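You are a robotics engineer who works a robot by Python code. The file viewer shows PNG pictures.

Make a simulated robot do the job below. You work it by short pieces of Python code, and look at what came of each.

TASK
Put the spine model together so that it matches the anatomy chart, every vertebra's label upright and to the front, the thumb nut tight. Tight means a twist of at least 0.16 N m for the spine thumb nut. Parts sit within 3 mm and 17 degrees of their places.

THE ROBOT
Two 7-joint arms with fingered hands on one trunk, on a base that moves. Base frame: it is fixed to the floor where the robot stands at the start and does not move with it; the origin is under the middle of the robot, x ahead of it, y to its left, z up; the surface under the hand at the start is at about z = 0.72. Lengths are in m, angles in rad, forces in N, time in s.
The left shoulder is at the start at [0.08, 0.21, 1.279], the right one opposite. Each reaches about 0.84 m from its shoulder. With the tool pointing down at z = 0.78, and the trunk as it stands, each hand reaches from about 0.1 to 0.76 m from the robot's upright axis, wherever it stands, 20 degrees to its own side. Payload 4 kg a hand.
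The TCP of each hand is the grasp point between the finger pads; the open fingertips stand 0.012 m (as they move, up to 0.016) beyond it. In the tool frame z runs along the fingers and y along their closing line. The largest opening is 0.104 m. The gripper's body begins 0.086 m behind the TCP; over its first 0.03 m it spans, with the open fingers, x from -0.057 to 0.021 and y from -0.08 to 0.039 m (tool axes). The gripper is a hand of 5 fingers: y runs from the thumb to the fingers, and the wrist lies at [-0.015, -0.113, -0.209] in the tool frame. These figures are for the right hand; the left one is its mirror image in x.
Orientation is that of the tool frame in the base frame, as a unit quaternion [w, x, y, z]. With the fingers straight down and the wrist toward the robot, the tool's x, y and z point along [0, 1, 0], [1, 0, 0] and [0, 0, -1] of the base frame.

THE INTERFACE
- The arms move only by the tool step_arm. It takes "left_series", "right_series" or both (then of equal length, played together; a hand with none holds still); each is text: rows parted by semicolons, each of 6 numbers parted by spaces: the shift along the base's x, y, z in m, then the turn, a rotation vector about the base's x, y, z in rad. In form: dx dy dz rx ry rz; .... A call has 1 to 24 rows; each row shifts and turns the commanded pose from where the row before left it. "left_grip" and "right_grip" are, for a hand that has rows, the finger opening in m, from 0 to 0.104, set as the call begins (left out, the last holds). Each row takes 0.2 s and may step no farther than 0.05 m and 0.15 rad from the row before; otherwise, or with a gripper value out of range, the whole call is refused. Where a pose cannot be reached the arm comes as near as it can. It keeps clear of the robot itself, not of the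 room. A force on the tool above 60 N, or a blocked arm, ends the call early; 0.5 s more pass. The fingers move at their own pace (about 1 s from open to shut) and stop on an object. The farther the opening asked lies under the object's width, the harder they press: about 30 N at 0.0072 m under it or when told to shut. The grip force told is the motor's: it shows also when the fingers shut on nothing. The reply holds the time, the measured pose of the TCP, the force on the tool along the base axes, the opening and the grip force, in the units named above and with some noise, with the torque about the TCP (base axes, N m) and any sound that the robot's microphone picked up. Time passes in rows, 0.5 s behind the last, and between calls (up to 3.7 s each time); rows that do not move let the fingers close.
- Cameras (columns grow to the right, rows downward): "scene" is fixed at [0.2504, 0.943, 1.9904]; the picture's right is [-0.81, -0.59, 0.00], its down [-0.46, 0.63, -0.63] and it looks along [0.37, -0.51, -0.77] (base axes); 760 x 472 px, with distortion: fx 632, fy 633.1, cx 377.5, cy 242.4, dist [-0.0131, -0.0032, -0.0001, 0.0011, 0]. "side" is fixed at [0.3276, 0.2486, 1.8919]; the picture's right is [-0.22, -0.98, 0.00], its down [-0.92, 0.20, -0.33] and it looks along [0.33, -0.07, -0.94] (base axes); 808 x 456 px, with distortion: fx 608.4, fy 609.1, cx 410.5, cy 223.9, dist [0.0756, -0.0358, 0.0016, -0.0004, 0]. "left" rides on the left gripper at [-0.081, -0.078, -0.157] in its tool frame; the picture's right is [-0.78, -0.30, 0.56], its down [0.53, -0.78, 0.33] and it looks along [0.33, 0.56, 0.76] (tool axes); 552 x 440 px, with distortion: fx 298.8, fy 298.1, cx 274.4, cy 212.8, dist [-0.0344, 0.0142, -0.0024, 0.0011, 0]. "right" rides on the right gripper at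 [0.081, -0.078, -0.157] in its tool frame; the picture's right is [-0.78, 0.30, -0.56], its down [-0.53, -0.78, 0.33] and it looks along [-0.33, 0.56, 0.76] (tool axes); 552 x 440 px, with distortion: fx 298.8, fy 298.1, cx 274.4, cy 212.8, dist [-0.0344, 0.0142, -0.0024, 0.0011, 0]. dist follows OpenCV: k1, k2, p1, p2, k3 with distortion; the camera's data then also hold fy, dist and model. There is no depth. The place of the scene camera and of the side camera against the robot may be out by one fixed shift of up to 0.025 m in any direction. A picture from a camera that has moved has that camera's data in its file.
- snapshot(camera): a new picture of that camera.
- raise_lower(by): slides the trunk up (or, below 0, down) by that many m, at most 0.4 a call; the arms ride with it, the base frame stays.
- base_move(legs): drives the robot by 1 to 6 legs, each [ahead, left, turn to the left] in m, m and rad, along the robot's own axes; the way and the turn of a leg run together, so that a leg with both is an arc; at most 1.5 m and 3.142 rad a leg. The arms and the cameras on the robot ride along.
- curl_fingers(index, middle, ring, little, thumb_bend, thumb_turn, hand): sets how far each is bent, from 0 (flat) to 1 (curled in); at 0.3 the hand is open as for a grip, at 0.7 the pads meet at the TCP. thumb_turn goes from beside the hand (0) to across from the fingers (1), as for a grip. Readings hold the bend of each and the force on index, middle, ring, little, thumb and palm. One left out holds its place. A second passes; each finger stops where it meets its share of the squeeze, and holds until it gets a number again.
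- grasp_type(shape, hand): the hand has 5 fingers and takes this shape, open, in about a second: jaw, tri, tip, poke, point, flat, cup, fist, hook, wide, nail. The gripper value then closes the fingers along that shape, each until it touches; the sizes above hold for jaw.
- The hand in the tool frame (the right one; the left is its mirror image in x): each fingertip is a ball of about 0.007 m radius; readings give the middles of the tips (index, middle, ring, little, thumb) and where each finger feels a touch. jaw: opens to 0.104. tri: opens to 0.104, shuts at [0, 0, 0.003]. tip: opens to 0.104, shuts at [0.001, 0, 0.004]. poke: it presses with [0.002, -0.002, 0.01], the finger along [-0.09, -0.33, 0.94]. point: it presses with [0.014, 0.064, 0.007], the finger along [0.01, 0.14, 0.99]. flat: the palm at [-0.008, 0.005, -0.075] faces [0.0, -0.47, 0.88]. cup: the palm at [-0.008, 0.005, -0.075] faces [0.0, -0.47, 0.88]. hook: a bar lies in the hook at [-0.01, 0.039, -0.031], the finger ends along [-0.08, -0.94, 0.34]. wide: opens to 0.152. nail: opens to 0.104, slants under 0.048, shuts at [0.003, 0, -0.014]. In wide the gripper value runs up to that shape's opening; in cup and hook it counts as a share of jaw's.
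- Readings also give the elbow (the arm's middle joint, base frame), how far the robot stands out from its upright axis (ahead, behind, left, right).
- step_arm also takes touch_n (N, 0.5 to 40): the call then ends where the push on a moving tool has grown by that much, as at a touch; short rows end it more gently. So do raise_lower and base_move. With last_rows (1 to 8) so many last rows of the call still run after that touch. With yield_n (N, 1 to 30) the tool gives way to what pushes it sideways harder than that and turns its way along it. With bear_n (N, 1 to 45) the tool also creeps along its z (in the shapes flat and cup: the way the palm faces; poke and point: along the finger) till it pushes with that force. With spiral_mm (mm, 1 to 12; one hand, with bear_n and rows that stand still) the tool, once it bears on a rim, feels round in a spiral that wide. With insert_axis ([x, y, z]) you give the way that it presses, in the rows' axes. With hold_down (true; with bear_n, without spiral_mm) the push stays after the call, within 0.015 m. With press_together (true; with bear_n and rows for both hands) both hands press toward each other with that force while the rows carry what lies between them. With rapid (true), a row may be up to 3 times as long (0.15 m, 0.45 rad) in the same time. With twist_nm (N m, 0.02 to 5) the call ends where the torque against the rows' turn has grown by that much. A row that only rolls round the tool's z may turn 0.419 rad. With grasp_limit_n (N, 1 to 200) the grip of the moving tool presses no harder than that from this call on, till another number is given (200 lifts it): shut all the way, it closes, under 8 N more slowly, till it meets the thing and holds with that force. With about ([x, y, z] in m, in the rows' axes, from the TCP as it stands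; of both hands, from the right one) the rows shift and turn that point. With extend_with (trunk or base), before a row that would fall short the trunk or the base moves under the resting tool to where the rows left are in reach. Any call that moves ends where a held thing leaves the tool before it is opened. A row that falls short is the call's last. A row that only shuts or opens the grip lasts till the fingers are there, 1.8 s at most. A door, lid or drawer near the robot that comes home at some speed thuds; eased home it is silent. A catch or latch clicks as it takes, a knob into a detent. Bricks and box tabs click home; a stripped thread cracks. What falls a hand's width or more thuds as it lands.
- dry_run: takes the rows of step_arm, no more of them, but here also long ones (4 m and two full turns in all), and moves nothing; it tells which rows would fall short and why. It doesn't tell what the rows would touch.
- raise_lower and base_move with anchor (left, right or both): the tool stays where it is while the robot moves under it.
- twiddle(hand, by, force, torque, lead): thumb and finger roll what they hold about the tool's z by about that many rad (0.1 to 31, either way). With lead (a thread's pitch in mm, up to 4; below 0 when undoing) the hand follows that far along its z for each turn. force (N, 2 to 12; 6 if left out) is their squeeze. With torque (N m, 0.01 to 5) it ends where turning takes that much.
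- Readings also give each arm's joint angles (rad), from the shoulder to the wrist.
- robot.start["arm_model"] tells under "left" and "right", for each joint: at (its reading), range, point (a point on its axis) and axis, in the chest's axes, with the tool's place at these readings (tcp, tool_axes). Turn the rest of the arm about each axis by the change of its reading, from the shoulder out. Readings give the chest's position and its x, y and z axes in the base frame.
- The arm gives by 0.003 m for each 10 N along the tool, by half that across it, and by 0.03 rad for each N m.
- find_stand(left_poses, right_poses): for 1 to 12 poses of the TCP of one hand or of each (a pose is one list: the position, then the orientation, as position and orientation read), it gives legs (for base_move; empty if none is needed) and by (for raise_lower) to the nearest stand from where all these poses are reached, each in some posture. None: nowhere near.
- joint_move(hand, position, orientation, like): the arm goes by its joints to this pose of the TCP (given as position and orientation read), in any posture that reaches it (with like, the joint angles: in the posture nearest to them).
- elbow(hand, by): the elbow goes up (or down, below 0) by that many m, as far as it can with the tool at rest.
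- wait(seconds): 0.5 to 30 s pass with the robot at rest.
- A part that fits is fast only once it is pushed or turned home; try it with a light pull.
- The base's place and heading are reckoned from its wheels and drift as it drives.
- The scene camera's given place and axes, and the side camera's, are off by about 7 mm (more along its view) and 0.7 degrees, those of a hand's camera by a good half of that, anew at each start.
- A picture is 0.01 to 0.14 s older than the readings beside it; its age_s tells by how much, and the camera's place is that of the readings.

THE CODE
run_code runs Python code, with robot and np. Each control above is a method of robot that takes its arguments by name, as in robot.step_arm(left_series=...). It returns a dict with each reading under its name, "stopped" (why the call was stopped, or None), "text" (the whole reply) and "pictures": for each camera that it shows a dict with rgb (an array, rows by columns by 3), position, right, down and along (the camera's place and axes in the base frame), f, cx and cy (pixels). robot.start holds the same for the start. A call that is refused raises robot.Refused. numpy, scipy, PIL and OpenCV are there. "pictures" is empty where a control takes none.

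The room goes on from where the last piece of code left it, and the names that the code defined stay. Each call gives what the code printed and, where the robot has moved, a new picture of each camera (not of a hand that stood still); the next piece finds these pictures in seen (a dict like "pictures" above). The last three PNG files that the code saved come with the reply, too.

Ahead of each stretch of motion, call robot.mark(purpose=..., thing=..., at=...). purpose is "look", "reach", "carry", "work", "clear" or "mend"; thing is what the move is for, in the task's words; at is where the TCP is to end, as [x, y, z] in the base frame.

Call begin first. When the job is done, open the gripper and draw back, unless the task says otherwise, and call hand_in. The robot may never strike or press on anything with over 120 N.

Request:
begin()

```text
The code runs in /workdir/runs/start0.
time_s: 0.0
left_position: [0.3821, 0.283, 1.0546]
left_orientation: [-0.001, 0.707, 0.707, 0.0]
left_ft_force: [0.1, 0.1, 0.4]
left_wrist_torque: [0.02, 0.03, 0.01]
left_width: 0.1037
left_grip_force: 0.0
left_shape: jaw
left_bend: [0.3, 0.3, 0.3, 0.3, 0.3, 0.97]
left_finger forces: [0.0, 0.0, 0.0, 0.1, 0.0, 0.0]
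left_fingertips: [[-0.0063, 0.0582, 0.0028], [0.0117, 0.0591, 0.0036], [0.0278, 0.0599, 0.0005], [0.0434, 0.0572, -0.0187], [0.0003, -0.0588, 0.0018]]
left_joint angles: [0.672, 0.358, -0.255, 2.306, 0.365, -2.011, -0.14]
left_elbow: [0.1454, 0.2693, 0.9905]
right_position: [0.5336, -0.086, 1.0324]
right_orientation: [0.0, 0.708, 0.707, -0.001]
right_ft_force: [-0.1, -1.1, 0.0]
right_wrist_torque: [0.02, 0.0, 0.01]
right_width: 0.1036
right_grip_force: 0.0
right_shape: jaw
right_bend: [0.3, 0.3, 0.3, 0.3, 0.3, 0.97]
right_finger forces: [0.0, 0.0, 0.0, 0.0, 0.0, 0.0]
right_fingertips: [[0.0063, 0.0579, 0.0035], [-0.0107, 0.0595, 0.0039], [-0.0279, 0.0592, 0.0002], [-0.0439, 0.0572, -0.0193], [0.0, -0.0591, 0.0027]]
right_joint angles: [-0.257, 0.599, -0.066, 1.74, -0.157, -1.717, 0.251]
right_elbow: [0.2275, -0.1727, 1.0177]
trunk travel left (down, up): [-0.654, 0.186]
robot x, y, heading: [0.0009, 0.0014, 0.001]
stands out: [0.61, 0.27, 0.346, 0.288]
chest position: [0.0029, 0.0005, 1.2786]
chest axes: [[1.0, 0.0, -0.0022], [0.0, 1.0, -0.0006], [0.0022, 0.0006, 1.0]]
at 0 s; pictures: scene, right, left, side
```

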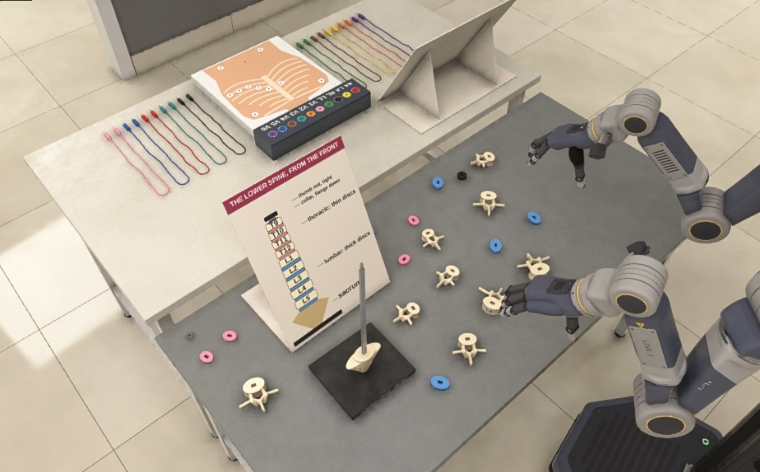

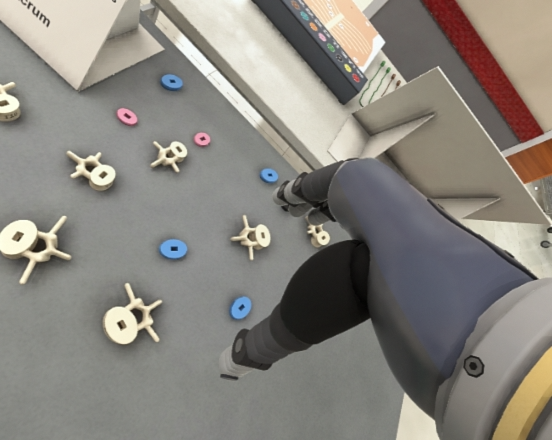

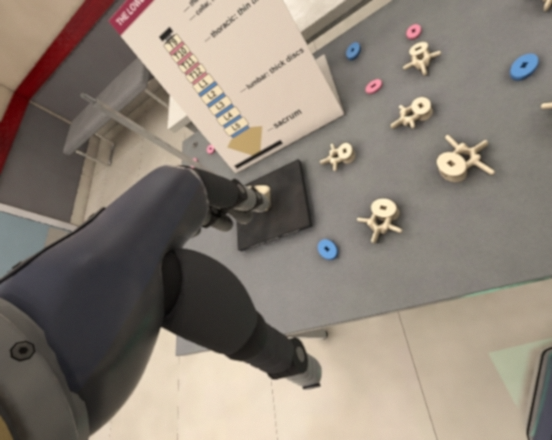

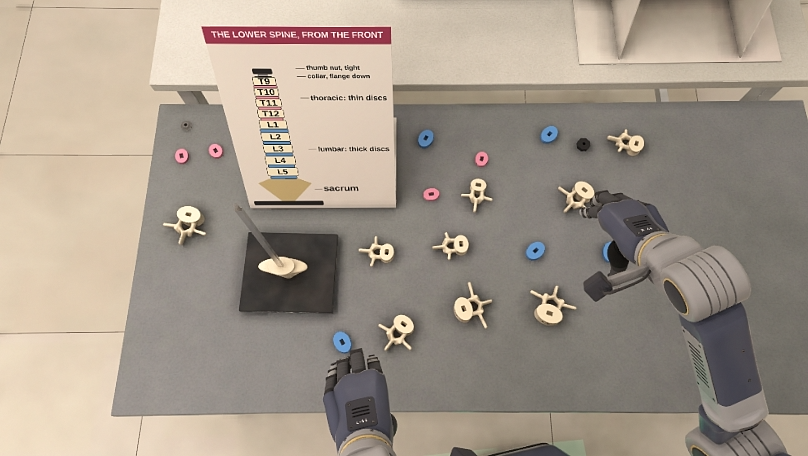

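```python
import cv2, json
from PIL import Image
S=robot.start
print(S.keys())
for k,v in S['pictures'].items():
    print(k,{a:(b if a!='rgb' else b.shape) for a,b in v.items()})
print(S['arm_model'])
def crop(p,box,s,name):
    im=p['rgb'] if isinstance(p,dict) else p
    x0,y0,x1,y1=box
    c=cv2.resize(im[y0:y1,x0:x1],None,fx=s,fy=s,interpolation=cv2.INTER_CUBIC)
    Image.fromarray(c).save(name)
P0=S['pictures']
crop(P0['side'],(150,10,420,330),4,'a.png')
crop(P0['side'],(340,110,660,370),4,'b.png')
crop(P0['scene'],(170,130,570,430),3.5,'c.png')
```

```text
dict_keys(['stopped', 'text', 'time_s', 'left_position', 'left_orientation', 'left_ft_force', 'left_wrist_torque', 'left_width', 'left_grip_force', 'left_shape', 'left_bend', 'left_finger forces', 'left_fingertips', 'left_joint angles', 'left_elbow', 'right_position', 'right_orientation', 'right_ft_force', 'right_wrist_torque', 'right_width', 'right_grip_force', 'right_shape', 'right_bend', 'right_finger forces', 'right_fingertips', 'right_joint angles', 'right_elbow', 'trunk travel left (down, up)', 'robot x, y, heading', 'stands out', 'chest position', 'chest axes', 'pictures', 'arm_model'])
scene {'position': array([0.2504, 0.943 , 1.9904]), 'right': array([-0.8074, -0.59  ,  0.    ]), 'down': array([-0.4568,  0.6252, -0.6328]), 'along': array([ 0.3733, -0.5109, -0.7743]), 'f': 632.0, 'cx': 377.5, 'cy': 242.4, 'fy': 633.1, 'dist': array([-0.0131, -0.0032, -0.0001,  0.0011,  0.    ]), 'model': 'radial', 'age_s': 0.02, 'rgb': (472, 760, 3)}
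right {'position': array([ 0.4548, -0.0052,  1.1879]), 'right': array([ 0.2958, -0.7759,  0.5572]), 'down': array([-0.7767, -0.5349, -0.3325]), 'along': array([ 0.556 , -0.3344, -0.761 ]), 'f': 298.8, 'cx': 274.4, 'cy': 212.8, 'fy': 298.1, 'dist': array([-0.0344,  0.0142, -0.0024,  0.0011,  0.    ]), 'model': 'radial', 'age_s': 0.031, 'rgb': (440, 552, 3)}
left {'position': array([0.3054, 0.2025, 1.2122]), 'right': array([-0.2972, -0.7768, -0.5552]), 'down': array([-0.777 ,  0.5347, -0.3323]), 'along': array([ 0.555 ,  0.3327, -0.7624]), 'f': 298.8, 'cx': 274.4, 'cy': 212.8, 'fy': 298.1, 'dist': array([-0.0344,  0.0142, -0.0024,  0.0011,  0.    ]), 'model': 'radial', 'age_s': 0.015, 'rgb': (440, 552, 3)}
side {'position': array([0.3276, 0.2486, 1.8919]), 'right': array([-0.2156, -0.9765,  0.    ]), 'down': array([-0.9207,  0.2033, -0.333 ]), 'along': array([ 0.3252, -0.0718, -0.9429]), 'f': 608.4, 'cx': 410.5, 'cy': 223.9, 'fy': 609.1, 'dist': array([ 0.0756, -0.0358,  0.0016, -0.0004,  0.    ]), 'model': 'radial', 'age_s': 0.015, 'rgb': (456, 808, 3)}
{'left': {'at': [0.67265, 0.35797, -0.25464, 2.30575, 0.36495, -2.01044, -0.13998], 'range': [[-1.8675, 1.8675], [-1.15192, 2.16421], [-2.56563, 2.56563], [0.03491, 2.56563], [-2.86234, 2.86234], [-2.00713, 2.00713], [-3.00197, 3.00197]], 'point': [[0.077, 0.2092, 0.0704], [0.0772, 0.2093, 0.0004], [0.102, 0.229, -0.0838], [0.1427, 0.2676, -0.2872], [0.1709, 0.2715, -0.1933], [0.264, 0.2972, -0.0137], [0.3063, 0.2972, -0.0694]], 'axis': [[-0.0022, -0.0006, 1.0], [0.6231, -0.7821, 0.0009], [-0.2762, -0.2189, 0.9359], [0.4186, -0.9039, -0.0879], [-0.4566, -0.1258, -0.8807], [0.1109, -0.9903, 0.084], [-0.6045, -0.0002, 0.7966]], 'slides': [False, False, False, False, False, False, False], 'tcp': [0.3782, 0.2822, -0.2225], 'tool_axes':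 [[0.0002, 1.0, 0.0003], [1.0, -0.0002, 0.0033], [0.0033, 0.0003, -1.0]]}, 'right': {'at': [-0.25744, 0.59917, -0.0672, 1.74062, -0.15795, -1.71758, 0.25133], 'range': [[-1.8675, 1.8675], [-1.15192, 2.16421], [-2.56563, 2.56563], [0.03491, 2.56563], [-2.86234, 2.86234], [-2.00713, 2.00713], [-3.00197, 3.00197]], 'point': [[0.077, -0.2108, 0.0701], [0.0772, -0.2107, 0.0001], [0.1264, -0.1978, -0.0741], [0.2258, -0.173, -0.2585], [0.2771, -0.1532, -0.1773], [0.4148, -0.103, -0.0354], [0.4571, -0.103, -0.0911]], 'axis': [[0.0022, 0.0006, -1.0], [0.2546, -0.9671, 0.0], [0.5473, 0.1441, -0.8245], [0.3075, -0.9508, 0.038], [0.6747, 0.246, 0.6959], [0.1982, -0.9686, 0.1503], [0.6046, 0.0001, -0.7965]], 'slides': [False, False, False, False, False, False, False], 'tcp': [0.529, -0.0879, -0.2442], 'tool_axes': [[-0.0001, 1.0, 0.0001], [1.0, 0.0001, 0.0035], [0.0035, 0.0001, -1.0]]}}
at 0 s; pictures: a.png, b.png, c.png
```

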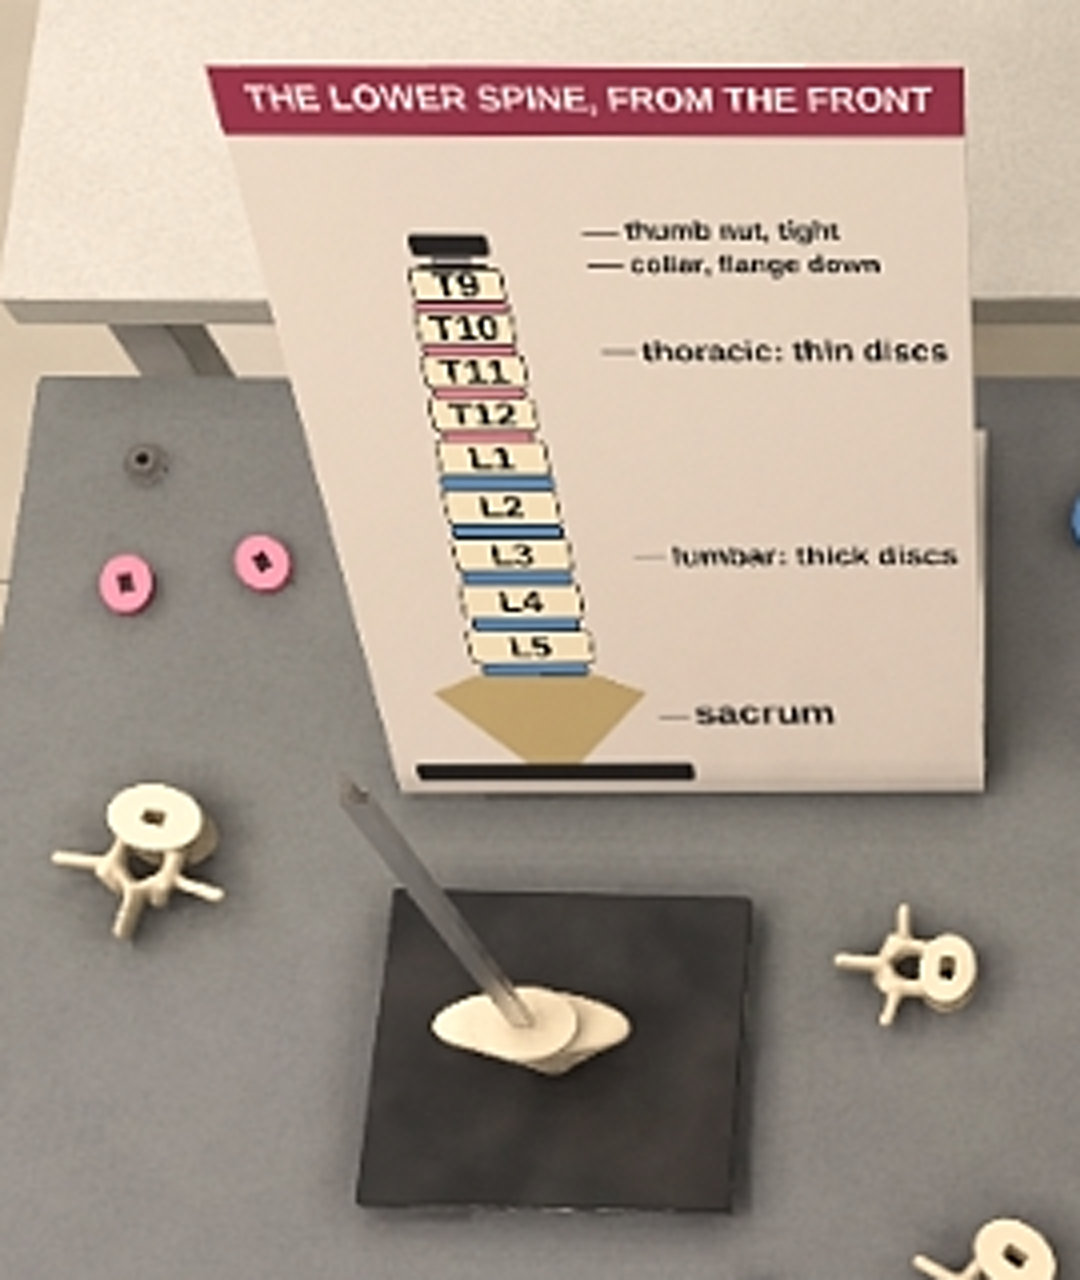

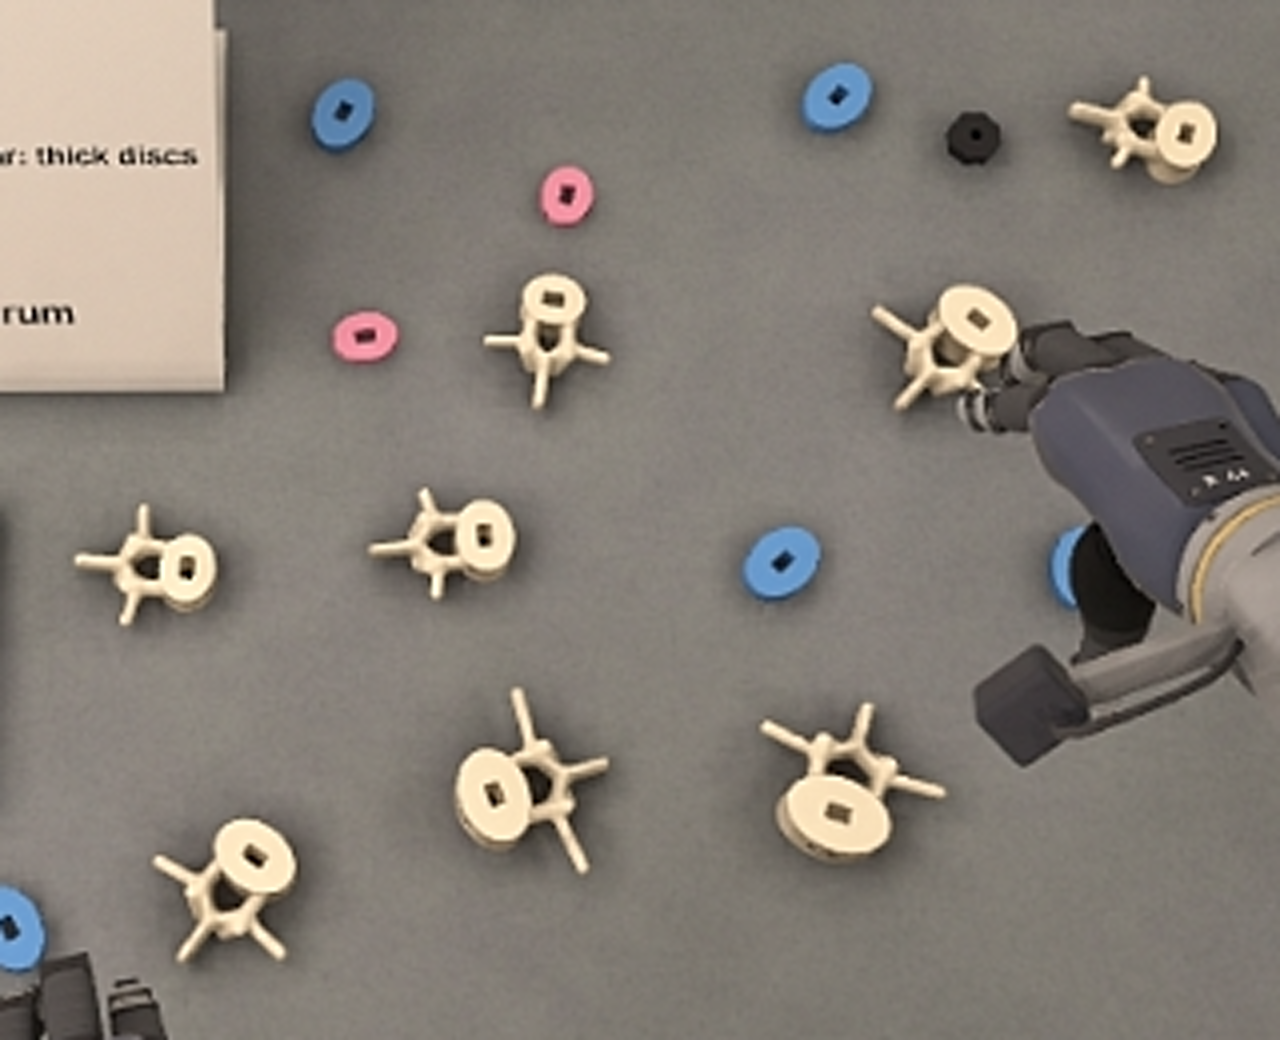

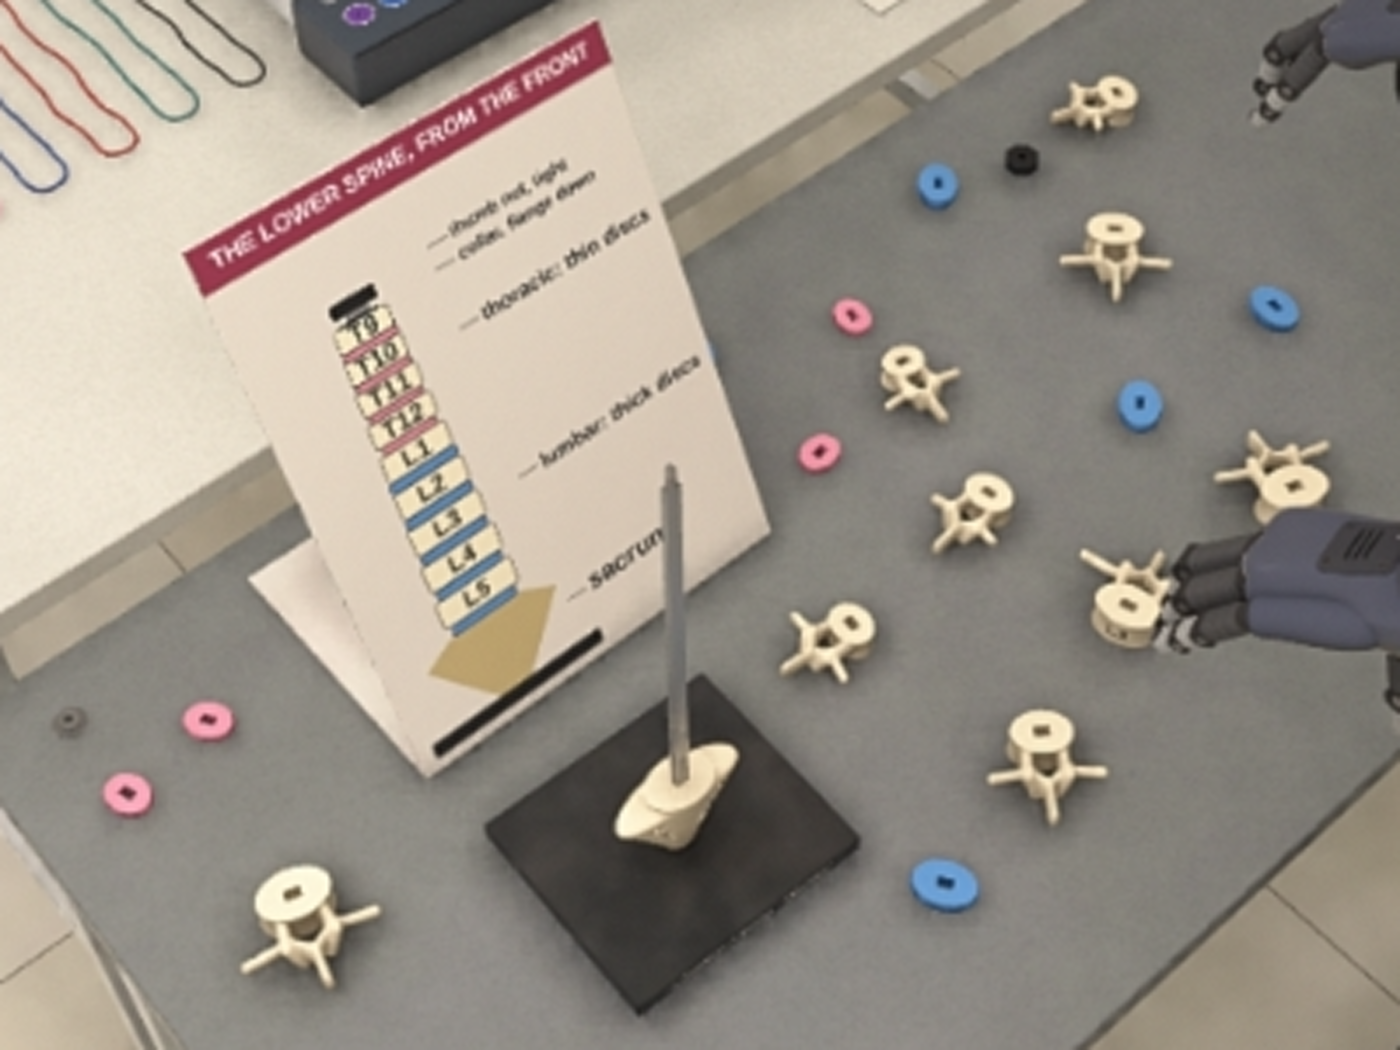

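```python
import time
def avg(cam,n=6):
    ims=[];p=None
    for i in range(n):
        r=robot.snapshot(camera=cam)
        p=r['pictures'][cam]
        ims.append(p['rgb'].astype(np.float32))
    q=dict(p); q['rgb']=np.clip(np.mean(ims,0)+0.5,0,255).astype(np.uint8); q['f32']=np.mean(ims,0)
    return q
t=time.time()
A0={c:avg(c,6) for c in ['scene','side','left','right']}
print(time.time()-t)
r=robot.snapshot(camera='left'); print(r['text'])
crop(A0['right'],(0,60,350,360),4,'a.png')
crop(A0['left'],(290,10,552,280),5,'b.png')
crop(A0['scene'],(380,140,570,400),6,'c.png')
```

```text
15.5372154712677
taken
at 0 s; pictures: a.png, b.png, c.png
```

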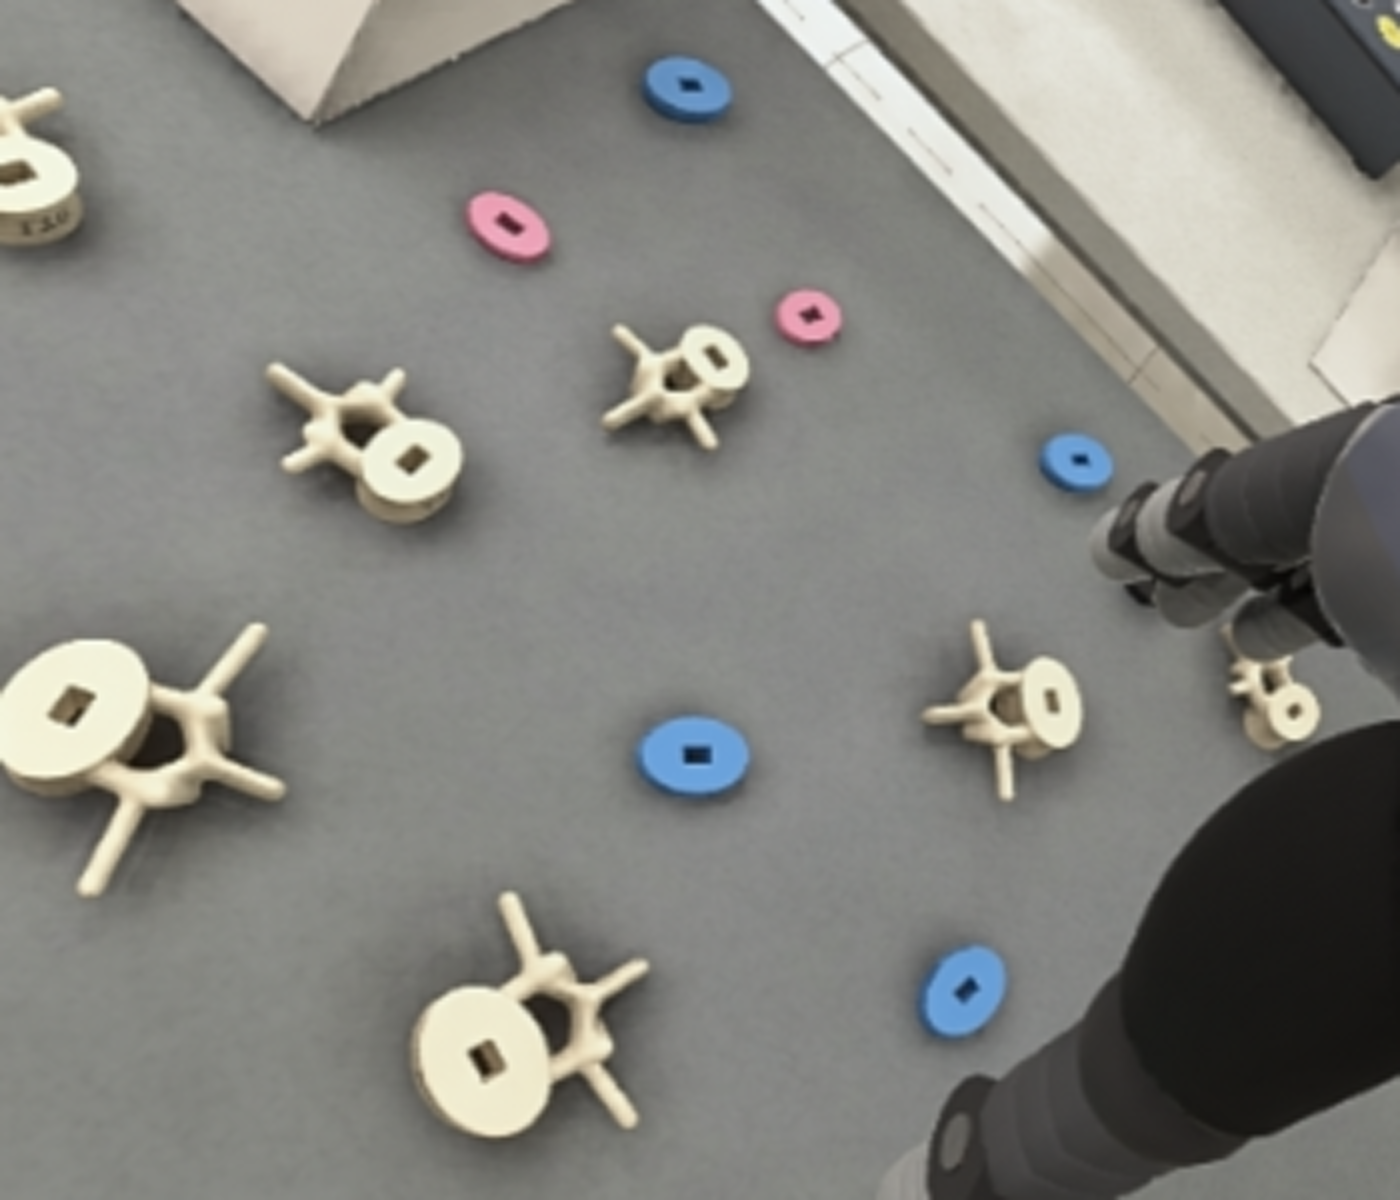

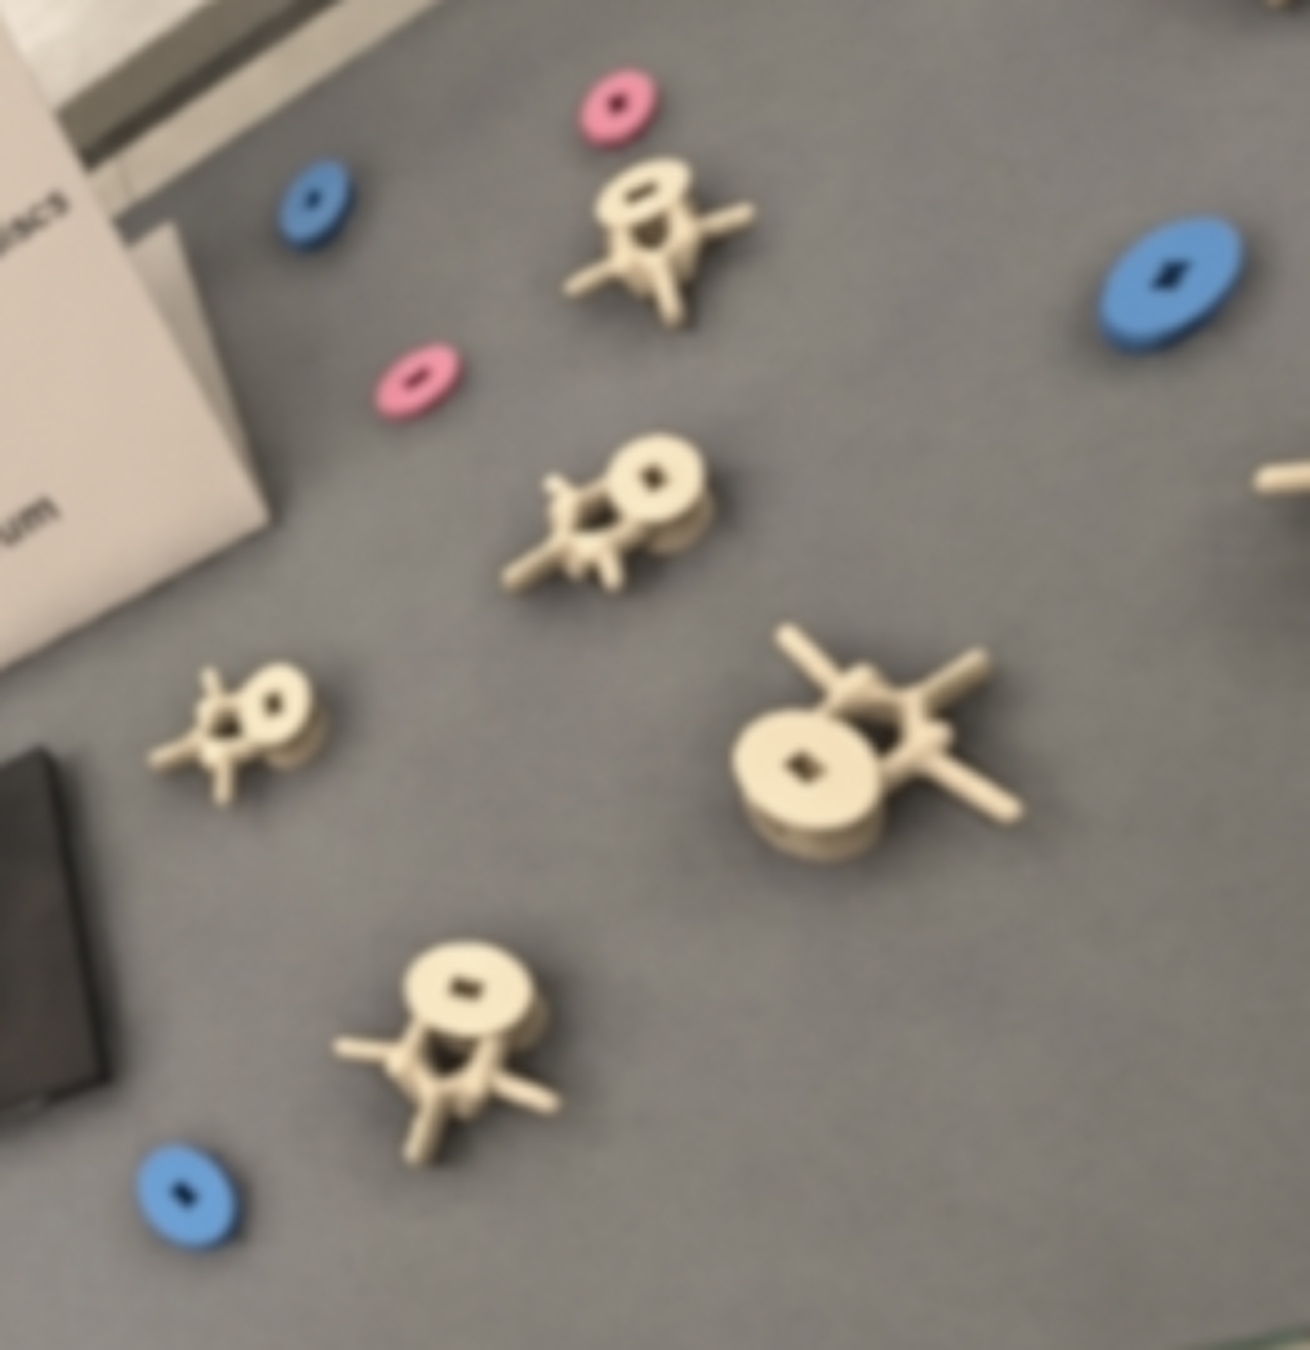

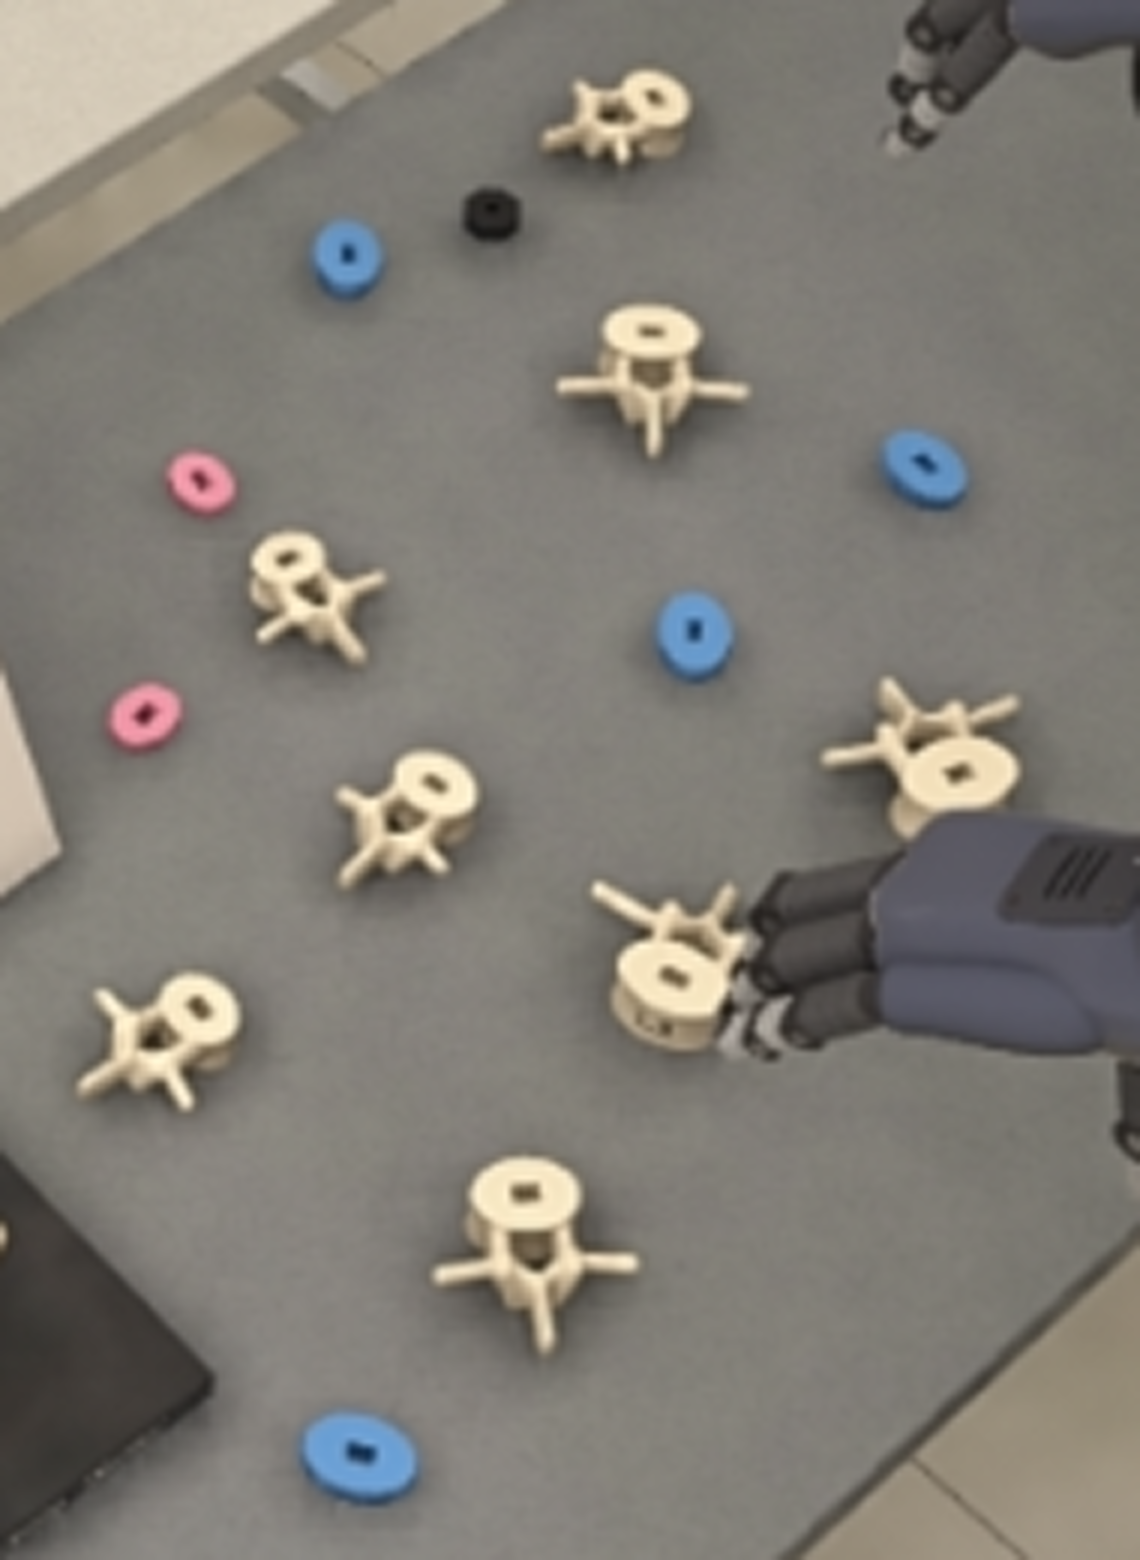

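```python
from scipy.spatial.transform import Rotation as Rot
from scipy.optimize import least_squares
def camK(p): return np.array([[p['f'],0,p['cx']],[0,p['fy'],p['cy']],[0,0,1.]])
def camR(p):
    R=np.array([p['right'],p['down'],p['along']],float); u,_,vt=np.linalg.svd(R); return u@vt
def proj(p,X):
    X=np.atleast_2d(np.array(X,float)); Xc=(X-p['position'])@camR(p).T
    x=Xc[:,0]/Xc[:,2]; y=Xc[:,1]/Xc[:,2]; k1,k2,p1,p2,k3=p['dist']; r2=x*x+y*y
    d=1+k1*r2+k2*r2*r2+k3*r2**3
    xd=x*d+2*p1*x*y+p2*(r2+2*x*x); yd=y*d+p1*(r2+2*y*y)+2*p2*x*y
    return np.stack([p['f']*xd+p['cx'],p['fy']*yd+p['cy']],1)
def rays(p,uv):
    uv=np.atleast_2d(np.array(uv,float))
    n=cv2.undistortPointsIter(uv.reshape(-1,1,2),camK(p),np.array(p['dist'],float),None,None,(3,50,1e-10)).reshape(-1,2)
    d=np.c_[n,np.ones(len(n))]@camR(p); return d/np.linalg.norm(d,axis=1)[:,None]
def onz(p,uv,z):
    d=rays(p,uv); t=(z-p['position'][2])/d[:,2]; return p['position']+d*t[:,None]
def tri(obs):
    A=np.zeros((3,3));b=np.zeros(3)
    for p,uv in obs:
        d=rays(p,uv)[0]; M=np.eye(3)-np.outer(d,d); A+=M; b+=M@p['position']
    X=np.linalg.solve(A,b); return X,[np.round(proj(p,X)[0]-uv,2) for p,uv in obs]
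def darkc(p,uv,r=3.5):
    im=p.get('f32',p['rgb']).astype(float); g=im.max(2)
    s=8; u,v=uv
    for it in range(3):
        n=int(r*s); xs=u+np.arange(-n,n+1)/s; ys=v+np.arange(-n,n+1)/s
        XX,YY=np.meshgrid(xs,ys); G=cv2.remap(g.astype(np.float32),XX.astype(np.float32),YY.astype(np.float32),cv2.INTER_CUBIC)
        m=(XX-u)**2+(YY-v)**2<=r*r
        hi=np.percentile(G[m],85); lo=G[m].min()
        w=np.clip((hi*0.7+lo*0.3)-G,0,None)*m
        u=(w*XX).sum()/w.sum(); v=(w*YY).sum()/w.sum()
    return np.array([u,v])
def c2(box,s,x,y): return ((x+0.5)/s-0.5+box[0],(y+0.5)/s-0.5+box[1])
sa=lambda x,y:c2((150,10),4,x,y); sb=lambda x,y:c2((340,110),4,x,y)
sc=lambda x,y:c2((380,140),6,x,y); sc0=lambda x,y:c2((170,130),3.5,x,y)
rr=lambda x,y:c2((0,60),4,x,y); ll=lambda x,y:c2((290,10),5,x,y)
O={'V1':{'side':sa(153,817),'scene':sc0(292,893)},
'V2':{'side':sb(187,567),'scene':sc(198,1007),'left':ll(273,703),'right':rr(14,174)},
'V3':{'side':sb(485,535),'scene':sc(435,783),'left':ll(653,477),'right':rr(413,459)},
'V4':{'side':sb(553,299),'scene':sc(288,558),'left':ll(641,192),'right':rr(715,358)},
'V5':{'side':sb(1186,133),'scene':sc(653,97),'right':rr(1295,711)},
'V6':{'side':sb(978,319),'scene':sc(651,331),'right':rr(1051,701)},
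'V7':{'side':sb(838,813),'scene':sc(959,773),'right':rr(486,1060)},
'V8':{'side':sb(494,794),'scene':sc(673,976),'left':ll(805,767),'right':rr(72,706)},
'V9':{'side':sb(255,856),'scene':sc(526,1193),'left':ll(466,988)},
'B1':{'side':sb(8,927),'scene':sc(360,1452),'left':ll(184,1194)},
'B2':{'side':sb(344,111),'left':ll(313,200),'right':rr(690,85)},
'B3':{'side':sb(838,95),'scene':sc(348,253),'right':rr(1079,459)},
'B4':{'side':sb(782,561),'scene':sc(694,629),'left':ll(1171,275),'right':rr(697,754)},
'B5':{'scene':sc(924,463),'right':rr(966,990)},
'P1':{'side':sa(126,582),'scene':sc0(128,793)},
'P2':{'side':sa(262,561),'scene':sc0(208,719)},
'P3':{'side':sb(567,194),'scene':sc(200,480),'left':ll(618,103),'right':rr(810,315)},
'P4':{'side':sb(365,335),'scene':sc(146,713),'left':ll(417,378),'right':rr(510,224)},
}
for k in O:
    for c in O[k]:
        r=3.6 if c!='right' else 4.5
        if (k,c) in [('V8','right'),('V7','right'),('V2','right')]: r=6
        if (k,c)==('V2','right'): O[k][c]=np.array(O[k][c]); continue
        if k[0]=='P' or (k,c) in [('V4','left'),('V6','scene'),('V4','scene')]: r=3.0
        n=darkc(A0[c],O[k][c],r); 
        if np.linalg.norm(n-O[k][c])>0.8: print('shift',k,c,n-O[k][c])
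        O[k][c]=n
    X,e=tri([(A0[c],uv) for c,uv in O[k].items()]); print(k,X.round(4),e)
```

```text
V1 [0.8438 0.594  0.7295] [array([0.3 , 1.09]), array([-0.78, -0.68])]
V2 [0.6767 0.2234 0.7369] [array([-1.42,  1.42]), array([-1.29, -2.31]), array([1.42, 0.65]), array([-0.72,  0.66])]
V3 [0.6613 0.0752 0.7375] [array([-0.96,  1.48]), array([-1.84, -2.46]), array([1.47, 0.54]), array([-1.37,  1.3 ])]
V4 [0.7759 0.0105 0.7391] [array([-1.29,  1.86]), array([-1.4 , -2.31]), array([ 1.02, -0.1 ]), array([-0.71,  1.23])]
V5 [ 0.7895 -0.3253  0.75  ] [array([-2.26,  2.58]), array([-1.77, -2.3 ]), array([0.62, 2.46])]
V6 [ 0.7151 -0.1934  0.7472] [array([-1.44,  2.21]), array([-1.86, -2.6 ]), array([-0.52,  2.64])]
V7 [ 0.4913 -0.0586  0.7309] [array([-0.19,  2.01]), array([-2.82, -1.58]), array([-0.58,  3.71])]
V8 [0.5348 0.1018 0.7375] [array([-0.85,  1.4 ]), array([-2.41, -2.41]), array([2.25, 1.38]), array([-1.46,  1.39])]
V9 [0.5297 0.2209 0.7379] [array([-1.3 ,  1.81]), array([-1.78, -2.31]), array([2.08, 1.33])]
B1 [0.5248 0.342  0.7231] [array([-1.8 ,  2.02]), array([-1.68, -2.48]), array([2.03, 0.98])]
B2 [0.9109 0.0906 0.7293] [array([-1.56,  1.  ]), array([ 0.27, -0.88]), array([1.16, 0.62])]
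B3 [ 0.8564 -0.1644  0.7356] [array([-1.6 ,  2.43]), array([-1.26, -2.33]), array([0.06, 1.62])]
B4 [ 0.6196 -0.0684  0.7261] [array([-0.91,  1.46]), array([-2.22, -2.6 ]), array([1.34, 0.71]), array([-1.32,  2.29])]
B5 [ 0.583  -0.2098  0.7285] [array([-2.25, -2.03]), array([-2.68,  4.28])]
P1 [0.9884 0.6002 0.7113] [array([0.26, 0.91]), array([-0.62, -0.59])]
P2 [0.9853 0.5292 0.7112] [array([0.3 , 1.07]), array([-0.72, -0.68])]
P3 [ 0.8361 -0.0132  0.7278] [array([-1.44,  1.99]), array([-1.19, -2.1 ]), array([ 0.62, -0.35]), array([-0.31,  1.33])]
P4 [0.7824 0.1078 0.7254] [array([-1.32,  1.79]), array([-1.26, -2.31]), array([0.89, 0.13]), array([-0.53,  1.08])]
at 0 s; pictures: none, as the robot has not moved
```

```python
def mosaic(items,name,cols=3,size=420):
    tiles=[]
    for p,(u,v),h in items:
        im=p.get('f32',p['rgb']).astype(np.float32)
        s=size/(2*h)
        xs=u+(np.arange(size)+0.5-size/2)/s; ys=v+(np.arange(size)+0.5-size/2)/s
        XX,YY=np.meshgrid(xs,ys)
        t=cv2.remap(im,XX.astype(np.float32),YY.astype(np.float32),cv2.INTER_LANCZOS4)
        t=np.clip(t,0,255).astype(np.uint8).copy()
        step=5 if h<=25 else (10 if h<=60 else 20)
        for g in range(int(np.ceil((u-h)/step))*step,int(u+h)+1,step):
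            x=int(round((g-u)*s+size/2-0.5)); cv2.line(t,(x,0),(x,6),(255,255,0),1); cv2.putText(t,str(g),(x-10,17),0,0.33,(255,255,0),1)
        for g in range(int(np.ceil((v-h)/step))*step,int(v+h)+1,step):
            y=int(round((g-v)*s+size/2-0.5)); cv2.line(t,(0,y),(6,y),(255,255,0),1); cv2.putText(t,str(g),(8,y+4),0,0.33,(255,255,0),1)
        tiles.append(t)
    while len(tiles)%cols: tiles.append(np.zeros_like(tiles[0]))
    Image.fromarray(np.vstack([np.hstack(tiles[i:i+cols]) for i in range(0,len(tiles),cols)])).save(name)
mosaic([(A0['side'],(240,210),15),(A0['scene'],(362,270),15),(A0['left'],(92,100),20),
        (A0['side'],(282,266),30),(A0['scene'],(363,357),25),(A0['left'],(262,197),25),
        (A0['side'],(186,125),12),(A0['scene'],(190,335),12),(A0['side'],(584,144),12)],'a.png')
mosaic([(A0['side'],(290,312),55),(A0['scene'],(385,395),45),(A0['left'],(275,235),45),
(A0['side'],(549,315),22),(A0['scene'],(492,304),18),(A0['right'],(14,106),20)],'b.png')
```

```text
at 0 s; pictures: a.png, b.png
```

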